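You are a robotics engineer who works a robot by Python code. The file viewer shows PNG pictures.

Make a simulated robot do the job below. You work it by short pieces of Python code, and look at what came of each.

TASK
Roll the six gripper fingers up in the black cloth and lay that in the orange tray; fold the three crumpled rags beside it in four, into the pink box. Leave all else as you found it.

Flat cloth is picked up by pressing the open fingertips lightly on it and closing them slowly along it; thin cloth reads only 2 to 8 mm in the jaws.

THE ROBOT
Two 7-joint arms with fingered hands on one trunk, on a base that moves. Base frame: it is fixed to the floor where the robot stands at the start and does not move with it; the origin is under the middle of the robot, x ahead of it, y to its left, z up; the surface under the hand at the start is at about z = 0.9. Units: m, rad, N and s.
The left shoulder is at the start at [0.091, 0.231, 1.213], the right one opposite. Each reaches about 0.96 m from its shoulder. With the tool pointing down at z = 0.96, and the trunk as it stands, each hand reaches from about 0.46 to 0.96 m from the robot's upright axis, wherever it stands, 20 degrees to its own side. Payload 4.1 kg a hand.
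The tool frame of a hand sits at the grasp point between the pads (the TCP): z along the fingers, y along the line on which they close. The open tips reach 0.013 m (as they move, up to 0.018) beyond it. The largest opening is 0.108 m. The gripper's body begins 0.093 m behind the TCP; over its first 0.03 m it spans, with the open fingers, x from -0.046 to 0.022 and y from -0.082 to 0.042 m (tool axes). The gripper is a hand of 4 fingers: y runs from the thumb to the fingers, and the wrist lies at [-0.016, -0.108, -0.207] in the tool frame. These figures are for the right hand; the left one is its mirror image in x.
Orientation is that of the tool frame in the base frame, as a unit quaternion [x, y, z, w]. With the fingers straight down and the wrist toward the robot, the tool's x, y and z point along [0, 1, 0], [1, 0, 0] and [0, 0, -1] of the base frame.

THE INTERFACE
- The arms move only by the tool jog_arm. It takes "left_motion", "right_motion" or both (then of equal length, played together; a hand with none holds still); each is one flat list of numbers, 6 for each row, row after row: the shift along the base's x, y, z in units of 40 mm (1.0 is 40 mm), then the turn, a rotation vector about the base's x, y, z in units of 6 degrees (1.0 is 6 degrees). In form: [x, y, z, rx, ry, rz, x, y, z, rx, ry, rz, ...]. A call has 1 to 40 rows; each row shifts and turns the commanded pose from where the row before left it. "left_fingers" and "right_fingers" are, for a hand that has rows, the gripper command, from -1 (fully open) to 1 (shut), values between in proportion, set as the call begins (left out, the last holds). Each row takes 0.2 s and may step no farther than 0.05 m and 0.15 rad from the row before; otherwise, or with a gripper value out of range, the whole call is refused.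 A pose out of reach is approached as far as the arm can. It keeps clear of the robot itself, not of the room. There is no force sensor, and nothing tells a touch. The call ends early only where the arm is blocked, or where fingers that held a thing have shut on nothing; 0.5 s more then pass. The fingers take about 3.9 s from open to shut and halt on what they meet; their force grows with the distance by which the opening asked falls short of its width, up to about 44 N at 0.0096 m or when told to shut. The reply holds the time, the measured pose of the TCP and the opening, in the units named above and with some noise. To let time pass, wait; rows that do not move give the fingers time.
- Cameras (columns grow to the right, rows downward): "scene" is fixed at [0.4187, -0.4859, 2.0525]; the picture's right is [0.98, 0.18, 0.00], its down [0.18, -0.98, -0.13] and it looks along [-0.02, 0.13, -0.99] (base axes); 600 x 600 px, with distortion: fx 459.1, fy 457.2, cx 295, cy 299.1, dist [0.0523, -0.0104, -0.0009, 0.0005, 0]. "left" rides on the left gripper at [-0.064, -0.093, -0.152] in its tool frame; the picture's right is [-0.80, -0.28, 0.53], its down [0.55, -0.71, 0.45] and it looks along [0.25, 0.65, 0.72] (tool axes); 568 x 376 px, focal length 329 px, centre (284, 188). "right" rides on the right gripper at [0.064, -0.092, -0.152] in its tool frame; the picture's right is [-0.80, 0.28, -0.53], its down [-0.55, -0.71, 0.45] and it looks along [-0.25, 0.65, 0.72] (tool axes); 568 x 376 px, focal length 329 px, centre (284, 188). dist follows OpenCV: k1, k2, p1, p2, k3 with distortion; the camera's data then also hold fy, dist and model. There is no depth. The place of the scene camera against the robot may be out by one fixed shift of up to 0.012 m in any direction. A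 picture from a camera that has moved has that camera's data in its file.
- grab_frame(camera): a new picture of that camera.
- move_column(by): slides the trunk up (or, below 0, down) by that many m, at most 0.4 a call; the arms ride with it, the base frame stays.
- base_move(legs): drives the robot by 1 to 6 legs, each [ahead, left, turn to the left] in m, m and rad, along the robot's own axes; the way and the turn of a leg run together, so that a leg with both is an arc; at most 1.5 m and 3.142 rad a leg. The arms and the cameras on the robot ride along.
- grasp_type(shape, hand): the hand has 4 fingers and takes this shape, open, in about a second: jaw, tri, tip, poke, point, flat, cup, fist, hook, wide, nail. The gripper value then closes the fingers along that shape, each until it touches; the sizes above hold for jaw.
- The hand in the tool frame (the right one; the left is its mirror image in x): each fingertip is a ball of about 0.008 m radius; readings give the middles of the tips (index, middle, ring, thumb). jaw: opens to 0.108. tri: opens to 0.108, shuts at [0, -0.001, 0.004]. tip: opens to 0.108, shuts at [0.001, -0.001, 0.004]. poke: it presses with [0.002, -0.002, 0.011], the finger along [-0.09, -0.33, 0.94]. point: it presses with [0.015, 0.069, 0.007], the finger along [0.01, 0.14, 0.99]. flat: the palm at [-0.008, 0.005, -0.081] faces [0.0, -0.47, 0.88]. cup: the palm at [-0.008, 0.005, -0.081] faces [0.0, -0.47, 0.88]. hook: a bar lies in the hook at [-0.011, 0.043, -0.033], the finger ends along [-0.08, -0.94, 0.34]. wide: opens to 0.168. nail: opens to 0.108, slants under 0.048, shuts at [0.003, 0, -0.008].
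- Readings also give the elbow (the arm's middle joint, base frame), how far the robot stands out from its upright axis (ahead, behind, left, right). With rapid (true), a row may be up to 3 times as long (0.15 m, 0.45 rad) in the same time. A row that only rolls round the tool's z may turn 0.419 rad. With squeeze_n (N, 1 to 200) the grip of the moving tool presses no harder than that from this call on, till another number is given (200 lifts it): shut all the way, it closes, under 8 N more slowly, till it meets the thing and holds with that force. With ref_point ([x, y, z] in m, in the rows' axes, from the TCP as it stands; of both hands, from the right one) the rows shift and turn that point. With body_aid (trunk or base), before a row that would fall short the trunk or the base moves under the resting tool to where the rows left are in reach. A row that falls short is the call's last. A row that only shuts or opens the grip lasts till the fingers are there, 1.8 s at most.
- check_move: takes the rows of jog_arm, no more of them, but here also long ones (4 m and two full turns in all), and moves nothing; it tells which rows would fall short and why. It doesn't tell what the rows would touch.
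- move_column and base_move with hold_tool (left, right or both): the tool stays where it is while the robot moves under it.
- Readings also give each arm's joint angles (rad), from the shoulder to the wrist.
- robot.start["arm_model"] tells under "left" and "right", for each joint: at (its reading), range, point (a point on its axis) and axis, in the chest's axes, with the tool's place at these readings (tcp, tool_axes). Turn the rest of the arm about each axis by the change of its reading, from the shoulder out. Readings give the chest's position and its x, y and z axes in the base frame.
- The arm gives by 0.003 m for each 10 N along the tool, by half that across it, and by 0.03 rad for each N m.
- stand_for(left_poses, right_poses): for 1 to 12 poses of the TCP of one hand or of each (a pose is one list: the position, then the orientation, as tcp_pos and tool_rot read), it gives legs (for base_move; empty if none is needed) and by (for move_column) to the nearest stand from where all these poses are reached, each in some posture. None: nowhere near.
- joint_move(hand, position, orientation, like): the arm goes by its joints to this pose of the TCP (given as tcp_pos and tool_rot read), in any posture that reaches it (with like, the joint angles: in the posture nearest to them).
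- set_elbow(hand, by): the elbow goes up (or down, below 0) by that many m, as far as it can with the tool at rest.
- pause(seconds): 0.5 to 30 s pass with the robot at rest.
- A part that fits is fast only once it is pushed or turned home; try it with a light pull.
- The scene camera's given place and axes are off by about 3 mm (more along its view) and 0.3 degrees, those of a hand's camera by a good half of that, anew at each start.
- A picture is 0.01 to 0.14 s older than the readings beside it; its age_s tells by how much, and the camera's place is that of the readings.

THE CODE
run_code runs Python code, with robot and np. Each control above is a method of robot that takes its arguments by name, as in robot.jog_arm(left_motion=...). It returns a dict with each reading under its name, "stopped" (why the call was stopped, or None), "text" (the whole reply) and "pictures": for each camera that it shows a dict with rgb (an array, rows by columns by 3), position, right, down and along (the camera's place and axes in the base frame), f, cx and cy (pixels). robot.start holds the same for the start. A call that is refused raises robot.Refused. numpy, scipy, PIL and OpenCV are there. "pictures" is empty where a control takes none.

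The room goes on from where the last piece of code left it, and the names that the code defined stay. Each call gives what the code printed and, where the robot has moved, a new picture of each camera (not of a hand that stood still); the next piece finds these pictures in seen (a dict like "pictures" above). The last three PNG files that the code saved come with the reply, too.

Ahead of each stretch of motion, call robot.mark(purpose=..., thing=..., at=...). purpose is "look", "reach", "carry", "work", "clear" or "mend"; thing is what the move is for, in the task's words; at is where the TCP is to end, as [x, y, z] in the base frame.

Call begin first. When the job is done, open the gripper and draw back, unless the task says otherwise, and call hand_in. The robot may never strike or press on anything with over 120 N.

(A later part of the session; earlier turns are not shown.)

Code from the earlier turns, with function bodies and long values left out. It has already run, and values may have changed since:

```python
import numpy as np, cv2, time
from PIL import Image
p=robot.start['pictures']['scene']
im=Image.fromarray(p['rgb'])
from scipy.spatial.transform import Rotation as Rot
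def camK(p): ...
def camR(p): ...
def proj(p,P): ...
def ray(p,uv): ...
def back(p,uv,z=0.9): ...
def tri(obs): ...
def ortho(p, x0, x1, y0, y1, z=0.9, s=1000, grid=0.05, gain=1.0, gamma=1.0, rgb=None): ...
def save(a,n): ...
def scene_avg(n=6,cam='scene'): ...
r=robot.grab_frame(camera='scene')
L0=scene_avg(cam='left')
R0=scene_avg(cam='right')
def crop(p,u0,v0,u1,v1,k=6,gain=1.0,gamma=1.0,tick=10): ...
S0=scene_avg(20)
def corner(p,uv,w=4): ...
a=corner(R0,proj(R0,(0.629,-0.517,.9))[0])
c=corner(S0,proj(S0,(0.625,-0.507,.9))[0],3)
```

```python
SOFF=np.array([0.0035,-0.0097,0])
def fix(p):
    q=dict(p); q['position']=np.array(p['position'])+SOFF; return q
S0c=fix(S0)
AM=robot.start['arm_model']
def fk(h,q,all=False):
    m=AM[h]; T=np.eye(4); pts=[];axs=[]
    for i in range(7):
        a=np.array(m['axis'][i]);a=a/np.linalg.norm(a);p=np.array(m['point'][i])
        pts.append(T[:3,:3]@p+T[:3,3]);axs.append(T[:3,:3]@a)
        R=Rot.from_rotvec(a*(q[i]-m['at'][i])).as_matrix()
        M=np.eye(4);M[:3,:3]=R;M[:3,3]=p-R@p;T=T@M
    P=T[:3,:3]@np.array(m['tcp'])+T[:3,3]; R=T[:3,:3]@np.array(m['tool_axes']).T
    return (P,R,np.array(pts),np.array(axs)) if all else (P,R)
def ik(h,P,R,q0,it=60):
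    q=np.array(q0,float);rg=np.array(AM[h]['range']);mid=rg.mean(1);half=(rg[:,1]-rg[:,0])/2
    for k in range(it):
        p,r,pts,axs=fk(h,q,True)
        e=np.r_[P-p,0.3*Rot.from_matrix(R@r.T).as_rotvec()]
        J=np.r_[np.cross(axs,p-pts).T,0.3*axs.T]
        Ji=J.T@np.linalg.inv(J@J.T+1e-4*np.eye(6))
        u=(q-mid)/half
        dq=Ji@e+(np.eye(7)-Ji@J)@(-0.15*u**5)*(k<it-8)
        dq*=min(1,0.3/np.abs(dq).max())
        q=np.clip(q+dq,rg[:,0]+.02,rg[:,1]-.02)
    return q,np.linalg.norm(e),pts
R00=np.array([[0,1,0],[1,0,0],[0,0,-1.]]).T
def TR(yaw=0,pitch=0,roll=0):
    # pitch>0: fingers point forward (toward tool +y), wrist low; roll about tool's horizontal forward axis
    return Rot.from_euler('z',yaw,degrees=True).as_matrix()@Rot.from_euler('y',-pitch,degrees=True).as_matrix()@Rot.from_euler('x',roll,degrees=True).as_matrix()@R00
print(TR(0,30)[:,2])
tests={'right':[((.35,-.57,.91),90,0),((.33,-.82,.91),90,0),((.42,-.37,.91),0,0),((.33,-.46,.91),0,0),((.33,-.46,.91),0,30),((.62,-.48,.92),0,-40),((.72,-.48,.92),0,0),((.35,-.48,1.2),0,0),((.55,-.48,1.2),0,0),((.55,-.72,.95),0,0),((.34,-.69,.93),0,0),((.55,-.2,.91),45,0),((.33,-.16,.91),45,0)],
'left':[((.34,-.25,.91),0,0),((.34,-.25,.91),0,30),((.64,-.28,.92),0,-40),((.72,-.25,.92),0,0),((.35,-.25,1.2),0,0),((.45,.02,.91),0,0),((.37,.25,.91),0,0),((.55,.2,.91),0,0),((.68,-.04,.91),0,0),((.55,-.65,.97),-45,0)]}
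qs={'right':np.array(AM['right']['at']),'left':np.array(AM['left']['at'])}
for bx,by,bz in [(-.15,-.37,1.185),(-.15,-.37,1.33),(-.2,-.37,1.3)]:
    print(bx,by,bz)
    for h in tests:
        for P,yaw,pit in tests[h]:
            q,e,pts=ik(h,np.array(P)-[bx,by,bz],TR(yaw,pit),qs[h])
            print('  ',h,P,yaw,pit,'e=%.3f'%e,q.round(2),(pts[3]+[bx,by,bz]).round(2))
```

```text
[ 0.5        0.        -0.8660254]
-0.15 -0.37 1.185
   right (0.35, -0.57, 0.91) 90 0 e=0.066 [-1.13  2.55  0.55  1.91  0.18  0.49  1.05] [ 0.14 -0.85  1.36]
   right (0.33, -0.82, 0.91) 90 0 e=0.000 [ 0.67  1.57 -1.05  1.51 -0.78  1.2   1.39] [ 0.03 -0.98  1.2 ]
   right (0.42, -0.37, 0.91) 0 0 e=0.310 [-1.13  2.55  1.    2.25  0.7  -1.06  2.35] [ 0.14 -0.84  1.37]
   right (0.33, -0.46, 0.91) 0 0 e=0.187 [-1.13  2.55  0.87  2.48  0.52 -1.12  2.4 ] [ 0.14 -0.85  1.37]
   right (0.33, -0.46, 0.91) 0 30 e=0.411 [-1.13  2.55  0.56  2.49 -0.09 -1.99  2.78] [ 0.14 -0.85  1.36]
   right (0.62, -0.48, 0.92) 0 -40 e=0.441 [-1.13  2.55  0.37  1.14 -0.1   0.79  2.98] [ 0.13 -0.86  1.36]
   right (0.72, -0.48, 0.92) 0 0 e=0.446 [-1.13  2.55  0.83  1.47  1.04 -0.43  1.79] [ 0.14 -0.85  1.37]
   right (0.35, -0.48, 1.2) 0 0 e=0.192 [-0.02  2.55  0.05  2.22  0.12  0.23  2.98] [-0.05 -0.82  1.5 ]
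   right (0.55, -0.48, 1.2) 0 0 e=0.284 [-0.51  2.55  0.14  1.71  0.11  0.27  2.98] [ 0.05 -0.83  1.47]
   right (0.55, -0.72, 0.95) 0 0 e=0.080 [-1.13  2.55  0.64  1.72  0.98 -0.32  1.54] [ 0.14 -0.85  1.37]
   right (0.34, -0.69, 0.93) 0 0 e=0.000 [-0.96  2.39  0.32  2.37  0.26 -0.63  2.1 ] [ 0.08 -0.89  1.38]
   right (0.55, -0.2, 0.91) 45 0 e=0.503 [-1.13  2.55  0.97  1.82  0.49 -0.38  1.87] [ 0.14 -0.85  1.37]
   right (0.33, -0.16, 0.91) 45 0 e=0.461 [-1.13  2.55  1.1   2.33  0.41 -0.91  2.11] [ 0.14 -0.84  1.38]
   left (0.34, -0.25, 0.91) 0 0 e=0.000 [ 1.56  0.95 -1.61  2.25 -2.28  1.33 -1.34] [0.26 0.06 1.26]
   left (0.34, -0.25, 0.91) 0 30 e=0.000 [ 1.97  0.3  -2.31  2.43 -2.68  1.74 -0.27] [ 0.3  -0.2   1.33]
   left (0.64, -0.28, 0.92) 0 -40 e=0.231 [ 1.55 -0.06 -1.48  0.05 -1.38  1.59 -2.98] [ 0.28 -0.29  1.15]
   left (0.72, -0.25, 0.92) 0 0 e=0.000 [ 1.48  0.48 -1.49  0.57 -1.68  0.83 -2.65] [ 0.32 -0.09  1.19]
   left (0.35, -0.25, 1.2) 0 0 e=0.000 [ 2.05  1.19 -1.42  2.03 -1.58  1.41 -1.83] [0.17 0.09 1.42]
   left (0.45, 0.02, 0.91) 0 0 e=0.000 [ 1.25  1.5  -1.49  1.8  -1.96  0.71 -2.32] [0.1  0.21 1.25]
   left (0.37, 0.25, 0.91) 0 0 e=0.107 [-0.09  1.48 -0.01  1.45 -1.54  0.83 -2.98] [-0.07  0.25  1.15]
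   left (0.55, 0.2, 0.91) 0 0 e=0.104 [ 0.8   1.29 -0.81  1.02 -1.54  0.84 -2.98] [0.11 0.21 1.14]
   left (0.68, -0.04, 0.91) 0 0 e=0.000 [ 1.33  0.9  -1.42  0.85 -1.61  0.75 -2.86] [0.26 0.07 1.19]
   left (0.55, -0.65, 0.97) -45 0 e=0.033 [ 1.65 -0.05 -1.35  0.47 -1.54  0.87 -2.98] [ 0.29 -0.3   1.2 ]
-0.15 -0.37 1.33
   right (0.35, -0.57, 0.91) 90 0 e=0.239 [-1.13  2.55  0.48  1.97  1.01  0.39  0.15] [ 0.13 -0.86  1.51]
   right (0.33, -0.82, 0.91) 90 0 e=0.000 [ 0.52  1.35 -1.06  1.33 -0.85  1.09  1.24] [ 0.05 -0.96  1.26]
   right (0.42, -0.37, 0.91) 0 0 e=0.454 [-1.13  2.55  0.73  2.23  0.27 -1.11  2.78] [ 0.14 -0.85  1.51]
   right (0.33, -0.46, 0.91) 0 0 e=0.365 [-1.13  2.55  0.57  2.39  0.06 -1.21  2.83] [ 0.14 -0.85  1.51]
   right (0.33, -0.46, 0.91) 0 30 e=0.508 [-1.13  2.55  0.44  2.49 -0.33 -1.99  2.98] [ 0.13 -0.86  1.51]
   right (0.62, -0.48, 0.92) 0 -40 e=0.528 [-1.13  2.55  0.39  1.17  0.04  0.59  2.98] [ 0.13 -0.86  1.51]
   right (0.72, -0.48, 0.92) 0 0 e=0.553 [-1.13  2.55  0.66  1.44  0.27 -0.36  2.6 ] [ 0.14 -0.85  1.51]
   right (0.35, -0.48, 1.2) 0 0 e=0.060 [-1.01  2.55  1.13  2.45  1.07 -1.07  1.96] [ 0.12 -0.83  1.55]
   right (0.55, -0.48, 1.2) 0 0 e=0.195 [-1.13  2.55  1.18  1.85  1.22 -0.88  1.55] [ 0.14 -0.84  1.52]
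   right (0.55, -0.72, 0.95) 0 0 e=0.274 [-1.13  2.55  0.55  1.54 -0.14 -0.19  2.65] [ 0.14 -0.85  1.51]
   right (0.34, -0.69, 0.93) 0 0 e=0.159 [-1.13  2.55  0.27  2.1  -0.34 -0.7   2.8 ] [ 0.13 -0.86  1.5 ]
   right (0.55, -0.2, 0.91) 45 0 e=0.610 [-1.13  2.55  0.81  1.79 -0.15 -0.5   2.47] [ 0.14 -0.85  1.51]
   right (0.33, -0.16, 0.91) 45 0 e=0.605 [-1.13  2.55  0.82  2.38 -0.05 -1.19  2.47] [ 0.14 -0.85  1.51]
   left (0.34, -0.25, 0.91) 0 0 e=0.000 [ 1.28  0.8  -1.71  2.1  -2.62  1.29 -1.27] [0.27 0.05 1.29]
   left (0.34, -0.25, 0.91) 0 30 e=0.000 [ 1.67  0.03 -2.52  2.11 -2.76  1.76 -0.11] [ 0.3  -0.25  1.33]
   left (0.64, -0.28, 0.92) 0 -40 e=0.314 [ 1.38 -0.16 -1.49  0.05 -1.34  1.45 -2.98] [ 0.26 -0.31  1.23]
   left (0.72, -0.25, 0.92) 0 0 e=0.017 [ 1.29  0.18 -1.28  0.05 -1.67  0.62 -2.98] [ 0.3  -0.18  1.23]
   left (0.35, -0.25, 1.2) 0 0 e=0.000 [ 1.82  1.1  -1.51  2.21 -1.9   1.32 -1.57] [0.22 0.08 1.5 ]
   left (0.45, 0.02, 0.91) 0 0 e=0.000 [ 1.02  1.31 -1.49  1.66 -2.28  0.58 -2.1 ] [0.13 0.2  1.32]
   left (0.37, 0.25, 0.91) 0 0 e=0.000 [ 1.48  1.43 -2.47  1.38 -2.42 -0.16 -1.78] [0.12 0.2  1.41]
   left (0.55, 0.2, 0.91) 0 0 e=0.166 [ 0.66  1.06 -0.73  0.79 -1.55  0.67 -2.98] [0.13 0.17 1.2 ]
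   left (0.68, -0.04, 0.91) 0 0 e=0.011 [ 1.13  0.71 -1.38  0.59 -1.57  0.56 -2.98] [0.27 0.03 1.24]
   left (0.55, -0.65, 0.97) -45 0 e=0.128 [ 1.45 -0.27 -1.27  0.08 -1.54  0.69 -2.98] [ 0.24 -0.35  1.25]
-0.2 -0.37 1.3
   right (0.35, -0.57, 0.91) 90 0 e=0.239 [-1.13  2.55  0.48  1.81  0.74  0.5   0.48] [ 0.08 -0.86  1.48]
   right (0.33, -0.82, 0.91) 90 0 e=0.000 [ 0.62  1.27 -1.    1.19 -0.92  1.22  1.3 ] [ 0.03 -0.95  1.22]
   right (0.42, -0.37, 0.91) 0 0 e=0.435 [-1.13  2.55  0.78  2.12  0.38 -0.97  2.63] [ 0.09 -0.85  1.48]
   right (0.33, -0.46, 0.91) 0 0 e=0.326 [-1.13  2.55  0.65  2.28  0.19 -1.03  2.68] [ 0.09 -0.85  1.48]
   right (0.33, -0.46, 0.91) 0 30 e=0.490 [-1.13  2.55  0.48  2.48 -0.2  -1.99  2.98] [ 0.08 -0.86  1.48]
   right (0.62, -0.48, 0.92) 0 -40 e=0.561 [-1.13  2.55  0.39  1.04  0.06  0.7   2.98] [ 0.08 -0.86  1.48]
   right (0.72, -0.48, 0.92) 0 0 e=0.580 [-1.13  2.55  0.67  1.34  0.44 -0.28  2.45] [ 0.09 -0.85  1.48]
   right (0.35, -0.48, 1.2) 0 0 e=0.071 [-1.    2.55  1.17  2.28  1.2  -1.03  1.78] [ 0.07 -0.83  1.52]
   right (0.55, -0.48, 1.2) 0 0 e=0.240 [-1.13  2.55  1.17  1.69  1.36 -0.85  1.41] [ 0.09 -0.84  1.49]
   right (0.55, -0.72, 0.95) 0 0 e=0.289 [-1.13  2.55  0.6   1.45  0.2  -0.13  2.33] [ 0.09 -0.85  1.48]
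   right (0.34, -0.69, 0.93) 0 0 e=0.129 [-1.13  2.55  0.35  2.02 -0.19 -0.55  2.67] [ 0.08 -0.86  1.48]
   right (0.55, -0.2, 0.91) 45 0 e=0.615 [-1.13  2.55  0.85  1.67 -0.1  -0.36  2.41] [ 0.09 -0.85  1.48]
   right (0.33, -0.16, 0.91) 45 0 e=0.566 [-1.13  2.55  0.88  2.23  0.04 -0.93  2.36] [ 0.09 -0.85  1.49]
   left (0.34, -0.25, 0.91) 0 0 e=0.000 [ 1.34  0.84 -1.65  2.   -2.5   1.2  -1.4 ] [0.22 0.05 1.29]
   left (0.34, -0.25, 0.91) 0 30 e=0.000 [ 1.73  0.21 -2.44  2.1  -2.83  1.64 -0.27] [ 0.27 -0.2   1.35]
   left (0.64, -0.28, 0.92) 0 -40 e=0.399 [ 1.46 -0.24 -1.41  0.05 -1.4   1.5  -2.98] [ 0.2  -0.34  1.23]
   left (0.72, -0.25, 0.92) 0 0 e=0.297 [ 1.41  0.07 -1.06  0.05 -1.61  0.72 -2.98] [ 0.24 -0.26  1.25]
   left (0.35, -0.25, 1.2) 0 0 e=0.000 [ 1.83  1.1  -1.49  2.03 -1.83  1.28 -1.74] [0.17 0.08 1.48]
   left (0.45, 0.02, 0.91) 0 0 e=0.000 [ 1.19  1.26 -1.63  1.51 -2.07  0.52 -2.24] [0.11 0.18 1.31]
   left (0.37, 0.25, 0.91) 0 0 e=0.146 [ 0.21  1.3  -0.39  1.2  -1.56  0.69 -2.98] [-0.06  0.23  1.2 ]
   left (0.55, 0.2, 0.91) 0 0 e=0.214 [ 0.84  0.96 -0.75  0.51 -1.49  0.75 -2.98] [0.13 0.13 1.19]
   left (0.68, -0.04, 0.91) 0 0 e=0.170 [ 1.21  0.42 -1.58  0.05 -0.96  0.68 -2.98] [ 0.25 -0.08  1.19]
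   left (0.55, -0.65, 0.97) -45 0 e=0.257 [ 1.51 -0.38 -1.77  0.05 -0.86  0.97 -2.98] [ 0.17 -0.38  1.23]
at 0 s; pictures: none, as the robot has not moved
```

```python
from scipy.optimize import least_squares
def ik(h,P,R,q0,w=0.004):
    rg=np.array(AM[h]['range']);mid=rg.mean(1);half=(rg[:,1]-rg[:,0])/2
    def f(q):
        p,r=fk(h,q)
        return np.r_[p-P,0.3*Rot.from_matrix(r@R.T).as_rotvec(),w*((q-mid)/half)**3]
    def jac(q):
        p,r,pts,axs=fk(h,q,True)
        return np.r_[np.cross(axs,p-pts).T,0.3*axs.T,np.diag(w*3*((q-mid)/half)**2/half)]
    s=least_squares(f,np.clip(q0,rg[:,0]+.03,rg[:,1]-.03),jac,bounds=(rg[:,0]+.02,rg[:,1]-.02),max_nfev=80)
    return s.x,np.linalg.norm(s.fun[:6]),fk(h,s.x,True)[2]
qs={'right':np.array([1.3,1.1,-1.4,1.8,-1.9,1.0,1.9]),'left':np.array([1.3,1.1,-1.4,1.8,-1.9,1.0,-1.9])}
for bx,by,bz in [(-.12,-.37,1.185),(-.12,-.37,1.28)]:
    print(bx,by,bz)
    for h in tests:
        for P,yaw,pit in tests[h]:
            best=None
            for q0 in [qs[h],np.array(AM[h]['at'])]:
                q,e,pts=ik(h,np.array(P)-[bx,by,bz],TR(yaw,pit),q0)
                print('  ',h,P,yaw,pit,'e=%.3f'%e,q.round(2),(pts[3]+[bx,by,bz]).round(2))
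```

```text
right (0.35, -0.48, 1.2) 0 0 e=0.144 [-0.06  2.55  0.04  2.28 -0.24  0.19  2.98] [-0.01 -0.82  1.5 ]
   right (0.55, -0.48, 1.2) 0 0 e=0.120 [ 2.35  0.9  -2.55  1.44 -0.27  0.55  2.98] [ 0.21 -0.72  1.48]
   right (0.55, -0.48, 1.2) 0 0 e=0.162 [-0.71  2.55  0.59  1.7  -0.37  0.34  2.98] [ 0.12 -0.83  1.44]
   right (0.55, -0.72, 0.95) 0 0 e=0.047 [ 1.9   1.22 -2.55  1.54 -0.62  0.15  2.98] [ 0.21 -0.86  1.35]
   right (0.55, -0.72, 0.95) 0 0 e=0.021 [-1.13  2.55  0.61  1.87  0.83 -0.37  1.63] [ 0.17 -0.85  1.36]
   right (0.34, -0.69, 0.93) 0 0 e=0.000 [-0.91  2.35  0.24  2.45  0.2  -0.67  2.12] [ 0.09 -0.9   1.38]
   right (0.34, -0.69, 0.93) 0 0 e=0.000 [-0.91  2.35  0.24  2.45  0.2  -0.67  2.12] [ 0.09 -0.9   1.38]
   right (0.55, -0.2, 0.91) 45 0 e=0.000 [ 1.53  0.36 -1.58  1.49  1.04 -0.79  0.93] [ 0.35 -0.6   1.19]
   right (0.55, -0.2, 0.91) 45 0 e=0.000 [ 0.96 -0.1  -0.23  1.19 -2.76  1.42  2.98] [ 0.27 -0.51  0.98]
   right (0.33, -0.16, 0.91) 45 0 e=0.061 [ 0.54 -0.25 -0.38  1.82 -2.84  1.72  2.98] [ 0.15 -0.48  0.88]
   right (0.33, -0.16, 0.91) 45 0 e=0.000 [ 1.46  0.28 -1.57  2.04  0.68 -1.22  1.47] [ 0.35 -0.58  1.16]
   left (0.34, -0.25, 0.91) 0 0 e=0.000 [ 1.65  0.92 -1.71  2.34 -2.29  1.34 -1.2 ] [0.3  0.05 1.29]
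   left (0.34, -0.25, 0.91) 0 0 e=0.000 [ 1.65  0.92 -1.71  2.34 -2.29  1.34 -1.2 ] [0.3  0.05 1.29]
   left (0.34, -0.25, 0.91) 0 30 e=0.000 [ 2.05  0.05 -2.4   2.46 -2.55  1.74  0.03] [ 0.3  -0.29  1.33]
   left (0.34, -0.25, 0.91) 0 30 e=0.000 [ 2.05  0.05 -2.4   2.46 -2.55  1.74  0.03] [ 0.3  -0.29  1.33]
   left (0.64, -0.28, 0.92) 0 -40 e=0.017 [ 1.56  0.26 -2.12  0.17 -0.73  1.44 -2.98] [ 0.35 -0.17  1.17]
   left (0.64, -0.28, 0.92) 0 -40 e=0.017 [ 1.56  0.26 -2.12  0.17 -0.73  1.44 -2.98] [ 0.35 -0.17  1.17]
   left (0.72, -0.25, 0.92) 0 0 e=0.000 [ 1.52  0.58 -1.58  0.81 -1.73  0.83 -2.46] [ 0.34 -0.06  1.21]
   left (0.72, -0.25, 0.92) 0 0 e=0.000 [ 1.52  0.58 -1.58  0.81 -1.73  0.83 -2.46] [ 0.34 -0.06  1.21]
   left (0.35, -0.25, 1.2) 0 0 e=0.000 [ 2.12  1.21 -1.46  2.11 -1.54  1.4  -1.77] [0.18 0.09 1.43]
   left (0.35, -0.25, 1.2) 0 0 e=0.000 [ 2.12  1.21 -1.46  2.11 -1.54  1.4  -1.77] [0.18 0.09 1.43]
   left (0.45, 0.02, 0.91) 0 0 e=0.000 [ 1.16  1.56 -1.4   1.9  -2.01  0.74 -2.27] [0.1  0.22 1.25]
   left (0.45, 0.02, 0.91) 0 0 e=0.000 [ 1.16  1.56 -1.4   1.9  -2.01  0.74 -2.27] [0.1  0.22 1.25]
   left (0.37, 0.25, 0.91) 0 0 e=0.037 [-0.3   1.77 -0.12  1.65 -1.57  0.5  -2.98] [-0.04  0.25  1.25]
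   left (0.37, 0.25, 0.91) 0 0 e=0.037 [-0.3   1.77 -0.12  1.65 -1.57  0.5  -2.98] [-0.04  0.25  1.25]
   left (0.55, 0.2, 0.91) 0 0 e=0.031 [ 0.98  1.48 -1.23  1.29 -1.57  0.63 -2.98] [0.11 0.22 1.21]
   left (0.55, 0.2, 0.91) 0 0 e=0.031 [ 0.98  1.48 -1.23  1.29 -1.57  0.63 -2.98] [0.11 0.22 1.21]
   left (0.68, -0.04, 0.91) 0 0 e=0.000 [ 1.35  0.99 -1.49  1.03 -1.66  0.73 -2.72] [0.27 0.1  1.2 ]
   left (0.68, -0.04, 0.91) 0 0 e=0.000 [ 1.35  0.99 -1.49  1.03 -1.66  0.73 -2.72] [0.27 0.1  1.2 ]
   left (0.55, -0.65, 0.97) -45 0 e=0.000 [ 1.68  0.04 -1.45  0.69 -1.55  0.84 -2.9 ] [ 0.33 -0.27  1.21]
   left (0.55, -0.65, 0.97) -45 0 e=0.000 [ 1.68  0.04 -1.45  0.69 -1.55  0.84 -2.9 ] [ 0.33 -0.27  1.21]
-0.12 -0.37 1.28
   right (0.35, -0.57, 0.91) 90 0 e=0.000 [ 0.91  1.22 -1.36  1.81 -1.17  0.73  1.99] [ 0.17 -0.92  1.23]
   right (0.35, -0.57, 0.91) 90 0 e=0.000 [ 0.91  1.22 -1.36  1.81 -1.17  0.73  1.99] [ 0.17 -0.92  1.23]
   right (0.33, -0.82, 0.91) 90 0 e=0.000 [ 0.55  1.52 -1.13  1.52 -0.77  1.04  1.26] [ 0.05 -0.98  1.27]
   right (0.33, -0.82, 0.91) 90 0 e=0.000 [ 0.55  1.52 -1.13  1.52 -0.77  1.04  1.26] [ 0.05 -0.98  1.27]
   right (0.42, -0.37, 0.91) 0 0 e=0.000 [ 1.12  0.58 -1.58  2.09  0.44 -1.54  1.87] [ 0.31 -0.72  1.16]
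   right (0.42, -0.37, 0.91) 0 0 e=0.233 [-1.13  2.55  0.73  2.43  0.39 -0.65  2.22] [ 0.17 -0.85  1.46]
   right (0.33, -0.46, 0.91) 0 0 e=0.000 [ 0.59  0.67 -1.26  2.39  0.11 -1.78  1.5 ] [ 0.17 -0.8   1.03]
   right (0.33, -0.46, 0.91) 0 0 e=0.157 [-1.13  2.55  0.54  2.49  0.19 -0.7   2.33] [ 0.17 -0.85  1.46]
   right (0.33, -0.46, 0.91) 0 30 e=0.000 [-0.13  0.29 -0.9   2.21 -0.83 -1.16  0.96] [-0.09 -0.69  0.91]
   right (0.33, -0.46, 0.91) 0 30 e=0.198 [-1.13  2.55  0.37  2.49 -0.38 -0.97  2.61] [ 0.16 -0.86  1.46]
   right (0.62, -0.48, 0.92) 0 -40 e=0.058 [ 1.38  0.24 -2.55  0.05 -0.21  1.36  2.98] [ 0.34 -0.59  1.19]
   right (0.62, -0.48, 0.92) 0 -40 e=0.311 [-1.13  2.55  0.58  1.75 -0.38  0.33  2.98] [ 0.17 -0.85  1.46]
   right (0.72, -0.48, 0.92) 0 0 e=0.049 [ 1.59  0.43 -2.55  0.81 -0.12  0.21  2.98] [ 0.35 -0.64  1.3 ]
   right (0.72, -0.48, 0.92) 0 0 e=0.302 [-1.13  2.55  0.72  1.98  0.53 -0.38  1.99] [ 0.17 -0.85  1.46]
   right (0.35, -0.48, 1.2) 0 0 e=0.012 [-1.13  2.55  1.47  2.49  1.26 -1.26  1.8 ] [ 0.17 -0.84  1.48]
   right (0.35, -0.48, 1.2) 0 0 e=0.012 [-1.13  2.55  1.47  2.49  1.26 -1.26  1.8 ] [ 0.17 -0.84  1.48]
   right (0.55, -0.48, 1.2) 0 0 e=0.114 [ 2.22  0.9  -2.55  1.59 -0.25  0.26  2.98] [ 0.24 -0.74  1.54]
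   right (0.55, -0.48, 1.2) 0 0 e=0.159 [-0.89  2.55  0.63  1.77 -0.41  0.17  2.98] [ 0.14 -0.84  1.51]
   right (0.55, -0.72, 0.95) 0 0 e=0.000 [ 0.89  1.23 -1.22  1.88  0.71 -0.9   1.16] [ 0.17 -0.93  1.23]
   right (0.55, -0.72, 0.95) 0 0 e=0.085 [-1.13  2.55  0.42  1.88  0.25 -0.27  2.18] [ 0.16 -0.86  1.46]
   right (0.34, -0.69, 0.93) 0 0 e=0.000 [ 0.46  1.45 -1.16  2.45  0.24 -1.06  1.51] [ 0.05 -0.98  1.23]
   right (0.34, -0.69, 0.93) 0 0 e=0.000 [ 0.46  1.45 -1.16  2.45  0.24 -1.06  1.51] [ 0.05 -0.98  1.23]
   right (0.55, -0.2, 0.91) 45 0 e=0.000 [ 0.88 -0.07 -0.37  1.07 -2.7   1.2   2.98] [ 0.26 -0.52  1.05]
   right (0.55, -0.2, 0.91) 45 0 e=0.000 [ 0.88 -0.07 -0.37  1.07 -2.7   1.2   2.98] [ 0.26 -0.52  1.05]
   right (0.33, -0.16, 0.91) 45 0 e=0.054 [ 0.41 -0.17 -0.49  1.72 -2.84  1.48  2.98] [ 0.11 -0.52  0.95]
   right (0.33, -0.16, 0.91) 45 0 e=0.343 [-1.13  2.55  0.86  2.49  0.16 -0.34  1.87] [ 0.17 -0.85  1.46]
   left (0.34, -0.25, 0.91) 0 0 e=0.000 [ 1.43  0.82 -1.76  2.25 -2.53  1.36 -1.16] [0.31 0.04 1.29]
   left (0.34, -0.25, 0.91) 0 0 e=0.000 [ 1.43  0.82 -1.76  2.25 -2.53  1.36 -1.16] [0.31 0.04 1.29]
   left (0.34, -0.25, 0.91) 0 30 e=0.000 [ 1.78 -0.01 -2.49  2.27 -2.65  1.83 -0.01] [ 0.32 -0.28  1.31]
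   left (0.34, -0.25, 0.91) 0 30 e=0.000 [ 1.78 -0.01 -2.49  2.27 -2.65  1.83 -0.01] [ 0.32 -0.28  1.31]
   left (0.64, -0.28, 0.92) 0 -40 e=0.027 [ 1.45  0.22 -2.26  0.17 -0.61  1.29 -2.98] [ 0.34 -0.17  1.22]
   left (0.64, -0.28, 0.92) 0 -40 e=0.027 [ 1.45  0.22 -2.26  0.17 -0.61  1.29 -2.98] [ 0.34 -0.17  1.22]
   left (0.72, -0.25, 0.92) 0 0 e=0.000 [ 1.39  0.48 -1.6   0.67 -1.76  0.71 -2.47] [ 0.34 -0.08  1.24]
   left (0.72, -0.25, 0.92) 0 0 e=0.000 [ 1.39  0.48 -1.6   0.67 -1.76  0.71 -2.47] [ 0.34 -0.08  1.24]
   left (0.35, -0.25, 1.2) 0 0 e=0.000 [ 1.99  1.15 -1.54  2.25 -1.75  1.32 -1.57] [0.22 0.08 1.5 ]
   left (0.35, -0.25, 1.2) 0 0 e=0.000 [ 1.99  1.15 -1.54  2.25 -1.75  1.32 -1.57] [0.22 0.08 1.5 ]
   left (0.45, 0.02, 0.91) 0 0 e=0.000 [ 0.98  1.44 -1.36  1.82 -2.24  0.67 -2.14] [0.12 0.22 1.29]
   left (0.45, 0.02, 0.91) 0 0 e=0.000 [ 0.98  1.44 -1.36  1.82 -2.24  0.67 -2.14] [0.12 0.22 1.29]
   left (0.37, 0.25, 0.91) 0 0 e=0.030 [ 0.5   1.73 -1.19  1.58 -1.56  0.22 -2.98] [0.01 0.25 1.33]
   left (0.37, 0.25, 0.91) 0 0 e=0.030 [ 0.5   1.73 -1.19  1.58 -1.56  0.22 -2.98] [0.01 0.25 1.33]
   left (0.55, 0.2, 0.91) 0 0 e=0.031 [ 0.92  1.37 -1.36  1.2  -1.57  0.45 -2.98] [0.14 0.21 1.27]
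   left (0.55, 0.2, 0.91) 0 0 e=0.031 [ 0.92  1.37 -1.36  1.2  -1.57  0.45 -2.98] [0.14 0.21 1.27]
   left (0.68, -0.04, 0.91) 0 0 e=0.000 [ 1.23  0.89 -1.52  0.91 -1.67  0.59 -2.73] [0.28 0.08 1.25]
   left (0.68, -0.04, 0.91) 0 0 e=0.000 [ 1.23  0.89 -1.52  0.91 -1.67  0.59 -2.73] [0.28 0.08 1.25]
   left (0.55, -0.65, 0.97) -45 0 e=0.000 [ 1.55 -0.04 -1.5   0.6  -1.59  0.72 -2.93] [ 0.32 -0.28  1.25]
   left (0.55, -0.65, 0.97) -45 0 e=0.000 [ 1.55 -0.04 -1.5   0.6  -1.59  0.72 -2.93] [ 0.32 -0.28  1.25]
at 0 s; pictures: none, as the robot has not moved
```

```python
np.set_printoptions(precision=3,suppress=True,linewidth=160)
for h in ['left','right']:
    P,R,pts,axs=fk(h,np.zeros(7),True)
    print(h,P);print(R);print(np.c_[pts,axs])
```

```text
left [ 0.031  0.289 -0.944]
[[ 0.     0.801 -0.599]
 [ 1.    -0.001 -0.002]
 [-0.002 -0.599 -0.801]]
[[ 0.066  0.168  0.     0.001 -0.956 -0.294]
 [ 0.066  0.242  0.     1.     0.     0.003]
 [ 0.066  0.241 -0.115 -0.003  0.002  1.   ]
 [ 0.099  0.241 -0.383  0.    -1.     0.002]
 [ 0.068  0.241 -0.488 -0.003  0.002  1.   ]
 [ 0.068  0.305 -0.713 -0.    -1.     0.002]
 [ 0.068  0.305 -0.768 -0.003  0.002  1.   ]]
right [ 0.031 -0.288 -0.942]
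[[-0.     0.801 -0.599]
 [ 1.    -0.001 -0.002]
 [-0.002 -0.599 -0.801]]
[[ 0.066 -0.163  0.001 -0.001 -0.955  0.298]
 [ 0.066 -0.237  0.001 -1.     0.    -0.003]
 [ 0.066 -0.237 -0.114  0.003 -0.002 -1.   ]
 [ 0.099 -0.238 -0.382 -0.    -1.     0.002]
 [ 0.068 -0.238 -0.488  0.003 -0.002 -1.   ]
 [ 0.068 -0.303 -0.712 -0.    -1.     0.002]
 [ 0.069 -0.304 -0.767  0.003 -0.002 -1.   ]]
at 0 s; pictures: none, as the robot has not moved
```

```python
ST=dict(robot.start)
def upd(r):
    global ST
    for k,v in r.items():
        if k not in('pictures',): ST[k]=v
    return r
def pose(h):
    return np.array(ST[h+'_tcp_pos'],float),Rot.from_quat(ST[h+'_tool_rot']).as_matrix()
def ypr(R):
    e=Rot.from_matrix(R@R00.T).as_euler('ZYX',degrees=True); return np.array([e[0],-e[1],e[2]])
def show(hs=('left','right')):
    for h in hs:
        P,R=pose(h); print(h,P.round(4).tolist(),ypr(R).round(1),'gap',ST[h+'_finger_gap'],'q',ST[h+'_joint angles'],'elb',ST[h+'_elbow'])
    print('t',ST['t'],'stopped',ST['stopped'],'base',ST['robot x, y, heading'],'chest',ST['chest position'])
robot.mark(purpose='reach',thing='gripper fingers in the orange tray',at=[0.30,-0.84,1.06])
r=upd(robot.base_move(legs=[[-0.14,-0.37,0]],hold_tool='left'))
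print(r['text'])
```

```text
t: 8.4
left_tcp_pos: [0.6223, -0.1129, 1.0944]
left_tool_rot: [0.702, 0.712, 0.0, -0.001]
left_finger_gap: 0.1077
left_shape: jaw
left_fingertips: [[-0.0091, 0.0609, 0.0043], [0.0099, 0.0624, 0.0035], [0.0274, 0.0627, -0.0001], [0.0075, -0.0609, 0.0016]]
left_joint angles: [1.52, 1.072, -1.222, 1.293, -1.785, 1.162, -2.536]
left_elbow: [0.243, 0.098, 1.276]
right_tcp_pos: [0.3096, -0.8381, 1.0625]
right_tool_rot: [0.703, 0.711, 0.001, -0.002]
right_finger_gap: 0.108
right_shape: jaw
right_fingertips: [[0.0099, 0.0605, 0.0036], [-0.0098, 0.061, 0.0041], [-0.0279, 0.0622, -0.0002], [-0.0078, -0.0613, 0.0019]]
right_joint angles: [0.169, 2.461, -0.782, 2.175, -0.538, 0.157, 2.731]
right_elbow: [-0.069, -0.872, 1.473]
trunk travel left (down, up): [-0.695, 0.245]
robot x, y, heading: [-0.1388, -0.3759, 0.009]
stands out: [0.84, 0.29, 0.54, 0.6]
chest position: [-0.1345, -0.377, 1.1877]
chest axes: [[0.9999, 0.0124, -0.0032], [-0.0124, 0.9999, 0.001], [0.0032, -0.001, 1.0]]
at 8 s; pictures: scene, right, left
```

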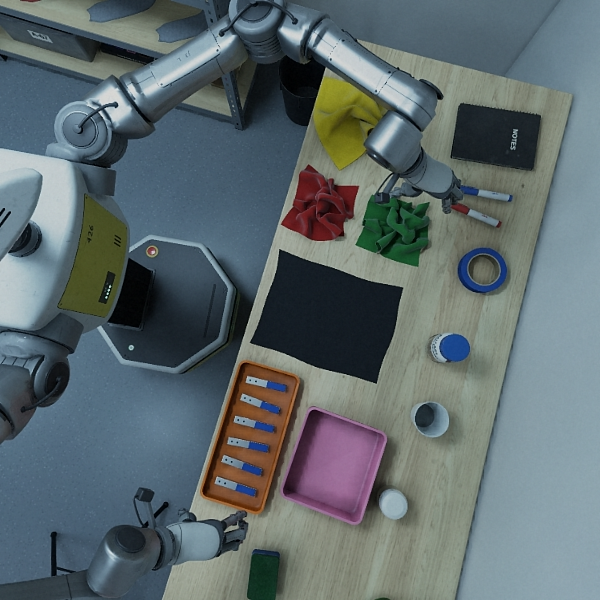

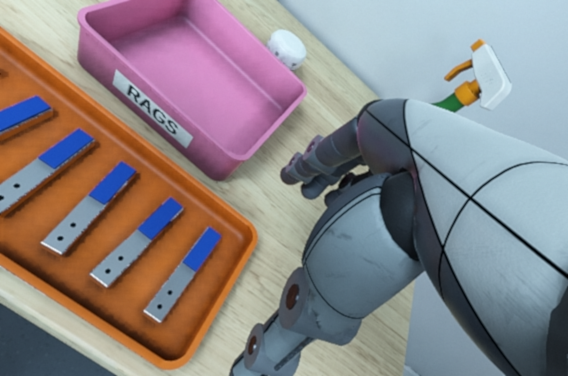

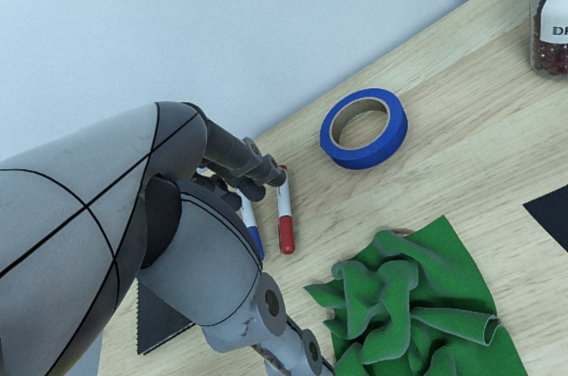

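```python
S1=fix(scene_avg(12)); R1=scene_avg(12,'right'); L1=scene_avg(6,'left')
save(crop(R1,0,80,250,340,k=4,tick=20),'a.png')
save(ortho(R1,0.23,0.68,-0.9,-0.55,z=0.91,s=2400),'b.png')
save(ortho(S1,0.22,0.72,-0.9,-0.18,z=0.905,s=1600,gain=1.4),'c.png')
for P in [(0.658,-0.268,.9),(0.688,-0.207,.9)]:
    print(back(L1,[corner(L1,proj(L1,P)[0])]))
```

```text
[[ 0.657 -0.268  0.9  ]]
[[ 0.686 -0.207  0.9  ]]
at 8 s; pictures: a.png, b.png, c.png
```

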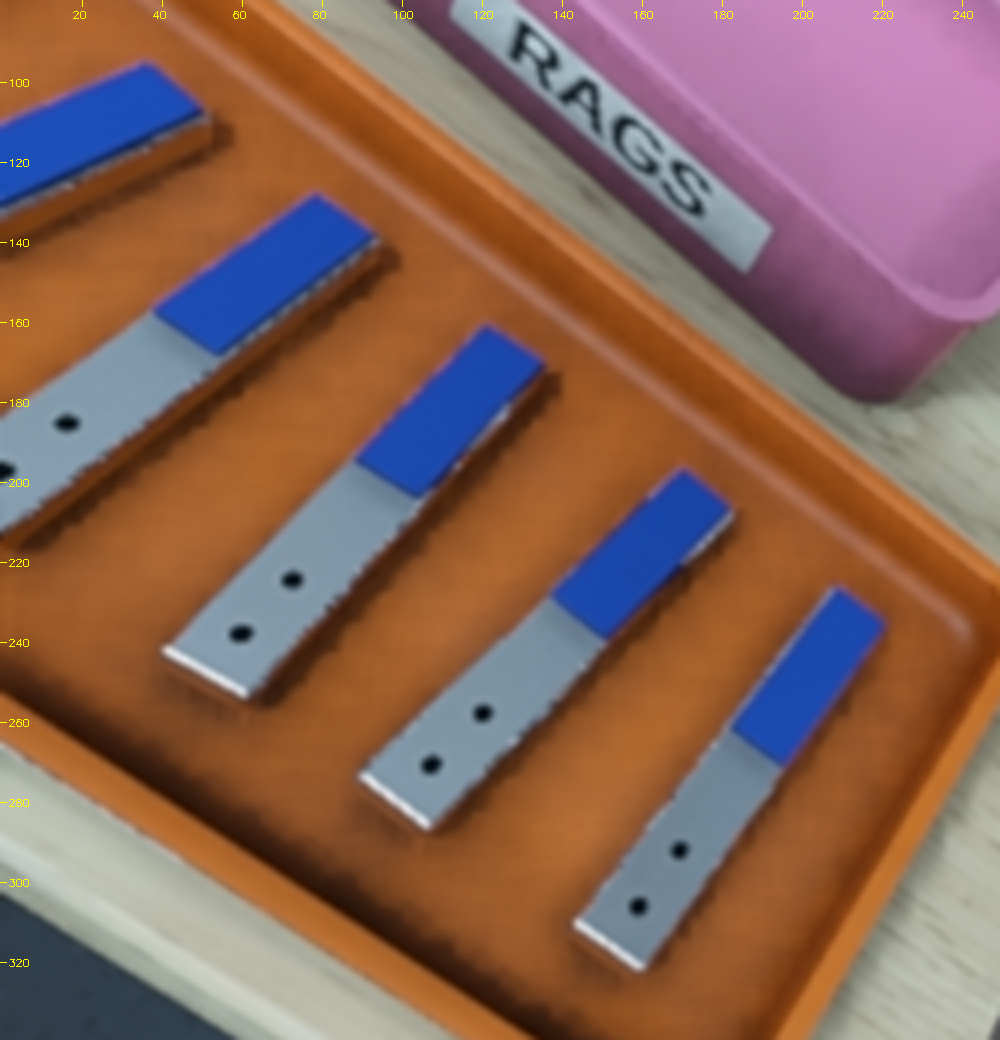

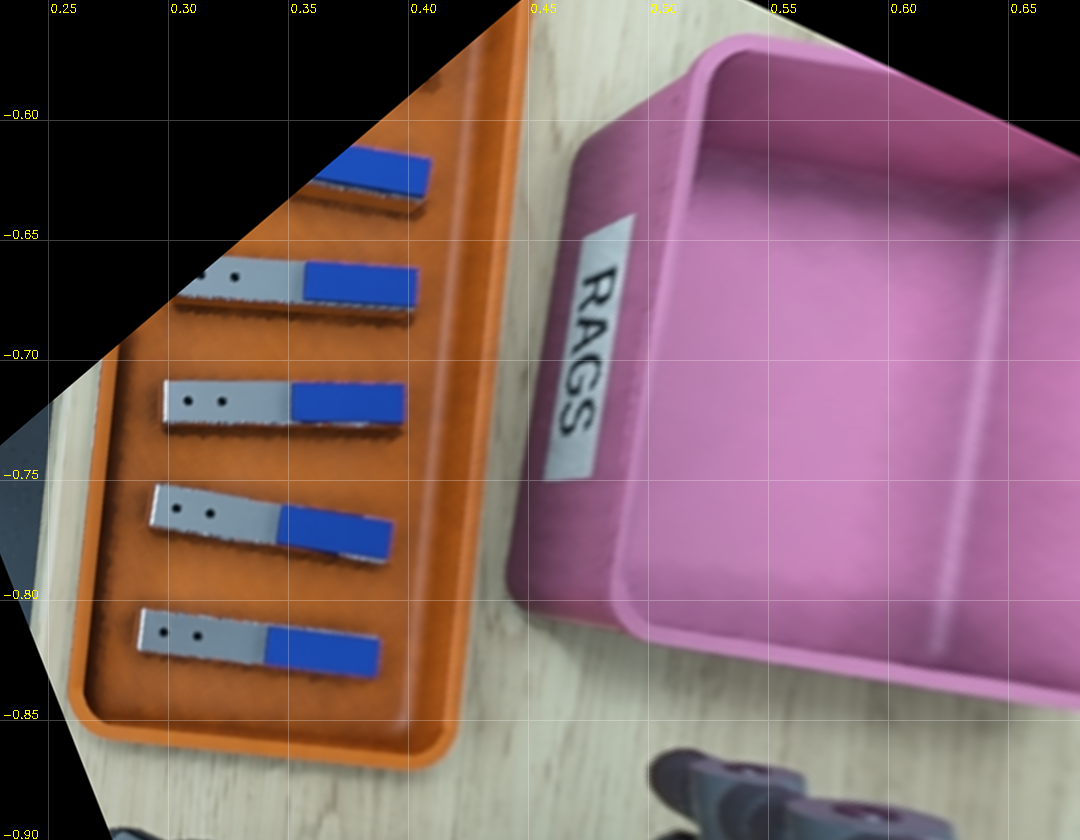

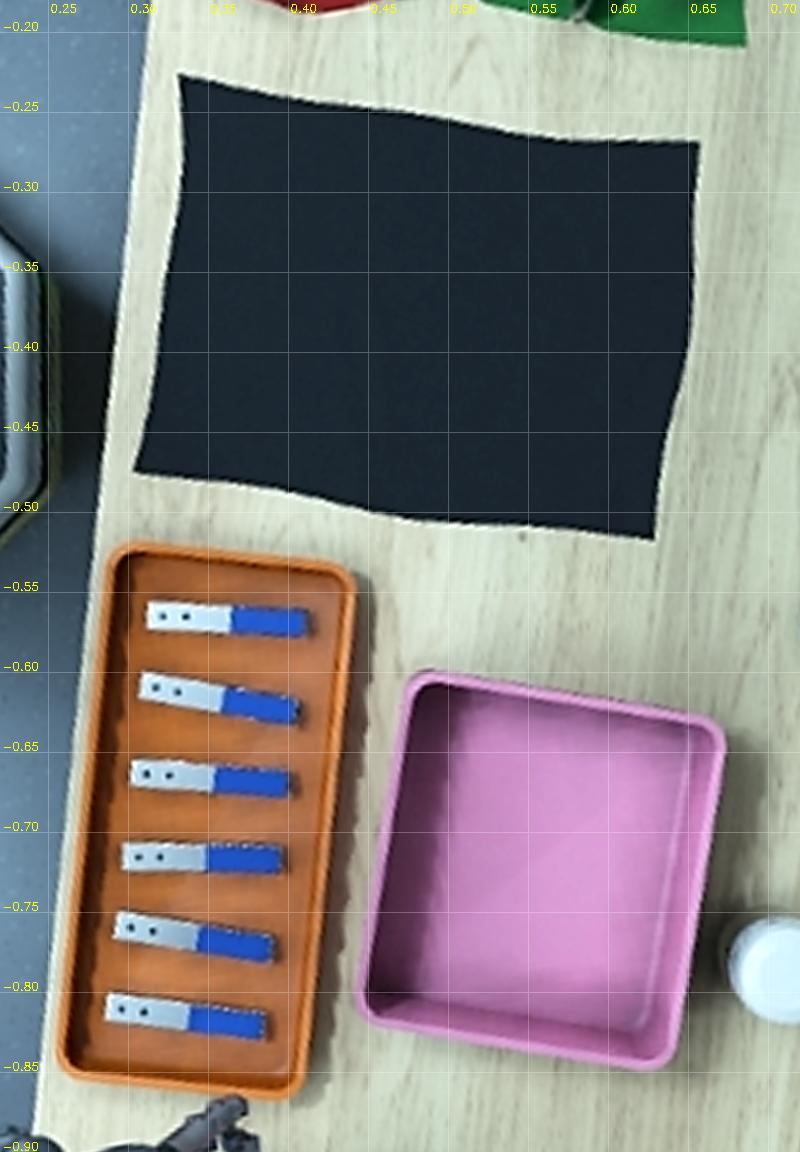

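```python
def dark(p,uv,w=3):
    g=cv2.cvtColor(p['rgb'],cv2.COLOR_RGB2GRAY).astype(float)
    u,v=np.round(uv).astype(int)
    for it in range(2):
        a=g[v-w:v+w+1,u-w:u+w+1]; j,i=np.unravel_index(a.argmin(),a.shape); u+=i-w; v+=j-w
    a=g[v-w:v+w+1,u-w:u+w+1]; t=np.clip((a.max()+a.min())/2+ (a.max()-a.min())*.2-a,0,None)
    Y,X=np.mgrid[-w:w+1,-w:w+1]
    return np.array([u+(t*X).sum()/t.sum(),v+(t*Y).sum()/t.sum()])
for P in [(0.3275,-0.6655),(0.308,-0.717),(0.3225,-0.7172),(0.3035,-0.762),(0.3175,-0.764),(0.298,-0.8135),(0.312,-0.815)]:
    P3=np.r_[P,.91]
    a=dark(R1,proj(R1,P3)[0],3); b=dark(S1,proj(S1,P3-[0.002,-0.001,0])[0],2)
    print(P,tri([(R1,a),(S1,b)]))
save(crop(R1,0,85,110,175,k=10,tick=10,gain=1.3),'a.png')
save(crop(R1,60,0,330,200,k=4,tick=20),'b.png')
save(crop(R1,100,200,280,376,k=5,tick=20),'c.png')
```

```text
(0.3275, -0.6655) (array([ 0.327, -0.665,  0.91 ]), [1.7727884079670568, 0.48240068836276234])
(0.308, -0.717) (array([ 0.308, -0.716,  0.909]), [1.8604959215236925, 0.5379030938535609])
(0.3225, -0.7172) (array([ 0.321, -0.716,  0.909]), [2.346463214061066, 0.7119450253236193])
(0.3035, -0.762) (array([ 0.303, -0.76 ,  0.908]), [2.2840916593805436, 0.7344390562260436])
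(0.3175, -0.764) (array([ 0.317, -0.762,  0.909]), [2.343484785192047, 0.7974035695392452])
(0.298, -0.8135) (array([ 0.297, -0.811,  0.91 ]), [2.6700607730551704, 0.9857748604147495])
(0.312, -0.815) (array([ 0.311, -0.813,  0.911]), [2.5560174553648203, 0.9899536173207869])
at 8 s; pictures: a.png, b.png, c.png
```

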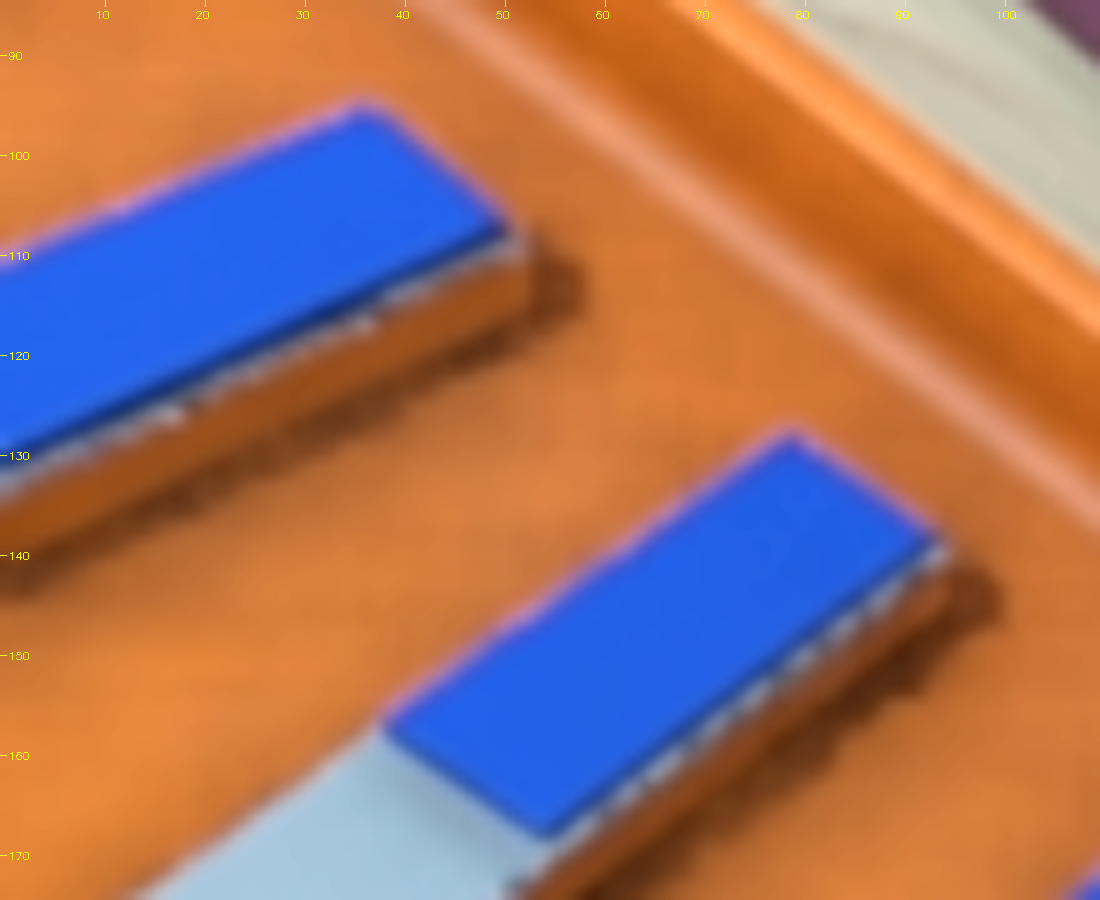

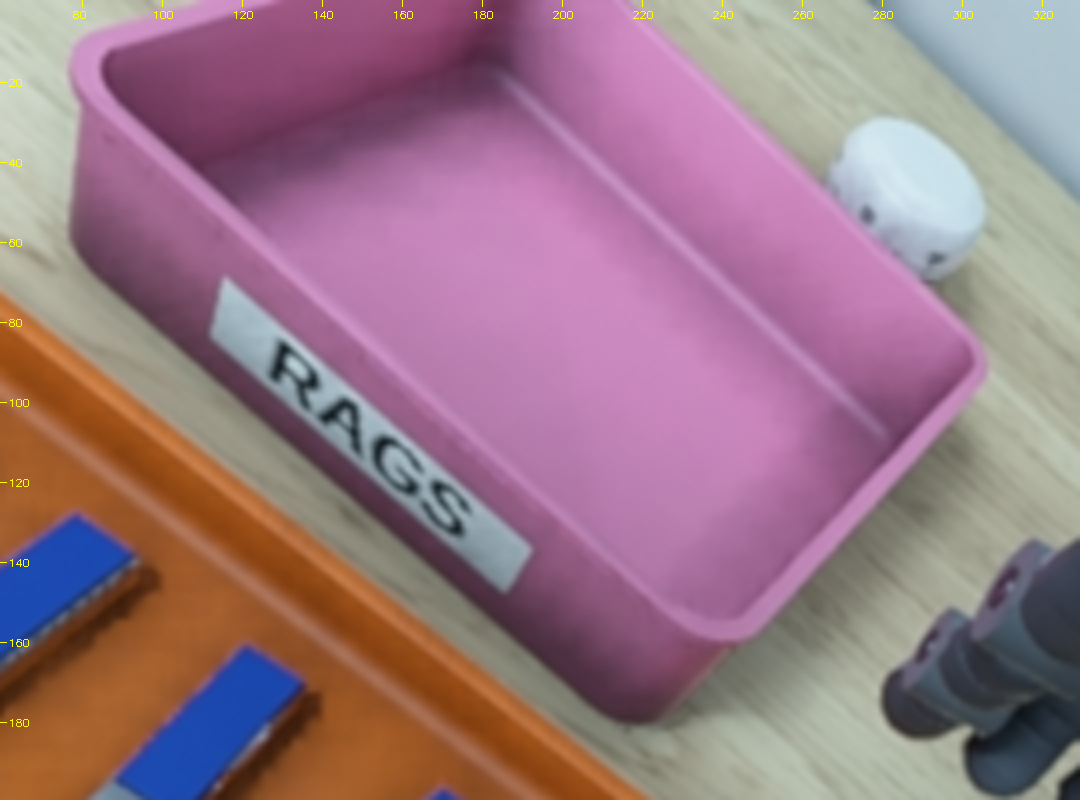

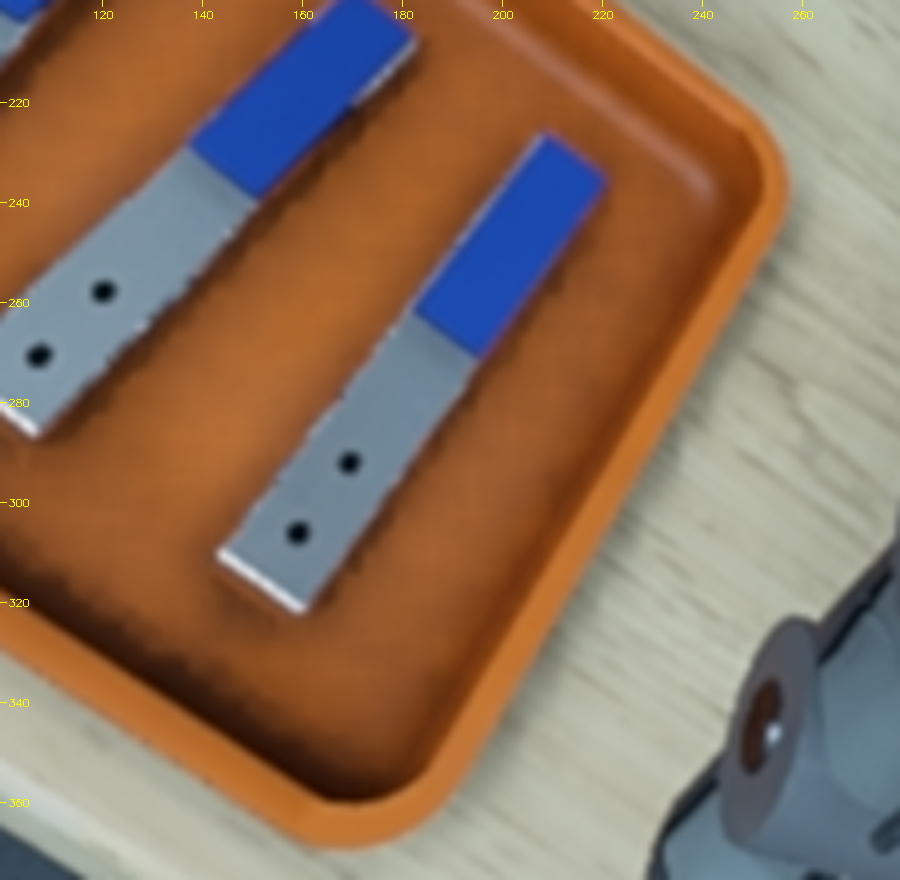

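```python
from scipy.interpolate import PchipInterpolator
def cur(h):
    P,R=pose(h); return np.r_[P,ypr(R)]
CMD={h:cur(h) for h in('left','right')}
def gv(g): return float(np.clip(1-2*g/0.108,-1,1))
def plan(wp,v=0.18,w=35,ease=True,n=None,tail=0,head=0,vs=None):
    # wp: {hand:[6-vectors]}; vs: speed per segment
    hs=list(wp); W={h:np.array([CMD[h]]+[np.array(x,float) for x in wp[h]]) for h in hs}
    m=len(W[hs[0]]); dt=[]
    for i in range(m-1):
        vv=v if vs is None else vs[i]
        dt.append(max(0.05,max(max(np.linalg.norm(W[h][i+1,:3]-W[h][i,:3])/vv,np.linalg.norm(W[h][i+1,3:]-W[h][i,3:])/w) for h in hs)))
    T=np.r_[0,np.cumsum(dt)]
    F={h:PchipInterpolator(T,W[h],axis=0) for h in hs}
    N=n or max(1,int(np.ceil(T[-1]/0.2))+(1 if ease and T[-1]>0.4 else 0))
    while True:
        k=np.ones(N)
        if ease and N>=4: k[0]=k[-1]=0.45
        s=np.r_[0,np.cumsum(k)]/k.sum()*T[-1]
        rows={};ok=True
        for h in hs:
            Q=F[h](s); rr=[]
            for a,b in zip(Q[:-1],Q[1:]):
                rv=Rot.from_matrix(TR(*b[3:])@TR(*a[3:]).T).as_rotvec()
                if np.linalg.norm(b[:3]-a[:3])>0.0495 or np.linalg.norm(rv)>0.148: ok=False
                rr.append(np.r_[(b[:3]-a[:3])/0.04,np.degrees(rv)/6])
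            rows[h]=np.array([np.zeros(6)]*head+rr+[np.zeros(6)]*tail)
        if ok: break
        N+=1
    return rows,{h:W[h][-1] for h in hs}
def chk(left=None,right=None,**k):
    wp={h:x for h,x in(('left',left),('right',right)) if x is not None}
    rows,end=plan(wp,**k)
    r=robot.check_move(**{h+'_motion':rows[h].ravel().tolist() for h in rows})
    print(len(list(rows.values())[0]),'rows:',r['text']); return r
def go(left=None,right=None,lg=None,rg=None,sq=None,quiet=False,extra={},**k):
    wp={h:x for h,x in(('left',left),('right',right)) if x is not None}
    rows,end=plan(wp,**k)
    N=len(list(rows.values())[0])
    for i in range(0,N,40):
        a={h+'_motion':rows[h][i:i+40].ravel().tolist() for h in rows}
        if i==0:
            if lg is not None: a['left_fingers']=gv(lg)
            if rg is not None: a['right_fingers']=gv(rg)
            if sq is not None: a['squeeze_n']=sq
        r=upd(robot.jog_arm(**a,**extra))
        if r['stopped']: break
    for h in end: CMD[h]=end[h].copy()
    if r['stopped']:
        print('STOPPED',r['stopped']); 
        for h in end: CMD[h]=cur(h)
    if not quiet or r['stopped']:
        for h in end: print(' ',h,cur(h).round(4).tolist(),'err',((cur(h)-end[h])*[1000,1000,1000,1,1,1]).round(1),'gap',ST[h+'_finger_gap'],'t',ST['t'])
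    return r
def grip(lg=None,rg=None,n=1,sq=None,**k):
    a={}
    if lg is not None: a['left_motion']=[0.]*(6*n); a['left_fingers']=gv(lg)
    if rg is not None: a['right_motion']=[0.]*(6*n); a['right_fingers']=gv(rg)
    if sq is not None: a['squeeze_n']=sq
    r=upd(robot.jog_arm(**a,**k))
    for h,g in(('left',lg),('right',rg)):
        if g is not None: print('  grip',h,cur(h).round(4).tolist(),'gap',ST[h+'_finger_gap'],'t',ST['t'],r['stopped'] or '')
    return r
def tips(h):
    P,R=pose(h); return P+np.array(ST[h+'_fingertips'])@R.T
def bars(p,z=0.911,box=(0.25,0.45,-0.87,-0.53)):
    s=2000;o=ortho(p,*box,z=z,s=s,grid=0).astype(int)
    m=((o[...,2]>o[...,0]+5)&(o.sum(2)>120)).astype(np.uint8)
    m=cv2.morphologyEx(m,cv2.MORPH_CLOSE,np.ones((9,9)))
    out=[]
    for c in cv2.findContours(m,cv2.RETR_EXTERNAL,cv2.CHAIN_APPROX_NONE)[0]:
        (u,v),(a,b),an=cv2.minAreaRect(c)
        if a<b: a,b,an=b,a,an-90
        an=(an+90)%180-90
        if 0.085<a/s<0.115 and 0.012<b/s<0.028: out.append([box[0]+u/s,box[3]-v/s,-an,a/s,b/s])
    return np.array(sorted(out,key=lambda x:x[1]))
np.set_printoptions(precision=4,suppress=True,linewidth=160)
print(bars(S1));print(bars(R1))
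show()
chk(right=[[0.337,-0.817,0.96,86,0,0],[0.337,-0.817,0.91,86,0,0]])
```

```text
[[ 0.337  -0.8141 -6.7662  0.0979  0.0184]
 [ 0.3424 -0.7646 -8.7462  0.0983  0.0184]
 [ 0.3475 -0.7148 -1.7098  0.0981  0.0182]
 [ 0.3525 -0.666  -3.633   0.0984  0.0185]
 [ 0.358  -0.6162 -9.9506  0.0983  0.0187]
 [ 0.3633 -0.5665 -3.1221  0.0986  0.0184]]
[[ 0.338  -0.8182 -6.7098  0.0998  0.0179]
 [ 0.3431 -0.7682 -8.5556  0.0997  0.0184]
 [ 0.3483 -0.7183 -0.      0.0995  0.0175]
 [ 0.3539 -0.6674 -3.6139  0.099   0.0181]]
left [0.6223, -0.1129, 1.0944] [ 0.8 -0.1  0.1] gap 0.1077 q [1.52, 1.072, -1.222, 1.293, -1.785, 1.162, -2.536] elb [0.243, 0.098, 1.276]
right [0.3096, -0.8381, 1.0625] [ 0.6 -0.1  0.2] gap 0.108 q [0.169, 2.461, -0.782, 2.175, -0.538, 0.157, 2.731] elb [-0.069, -0.872, 1.473]
t 8.4 stopped None base [-0.1388, -0.3759, 0.009] chest [-0.1345, -0.377, 1.1877]
22 rows: every row is in reach
right fingertips at the last pose, as now bent (base frame): [[0.331, -0.755, 0.907], [0.35, -0.755, 0.907], [0.368, -0.756, 0.911], [0.339, -0.878, 0.909]]
at 8 s; pictures: scene
```

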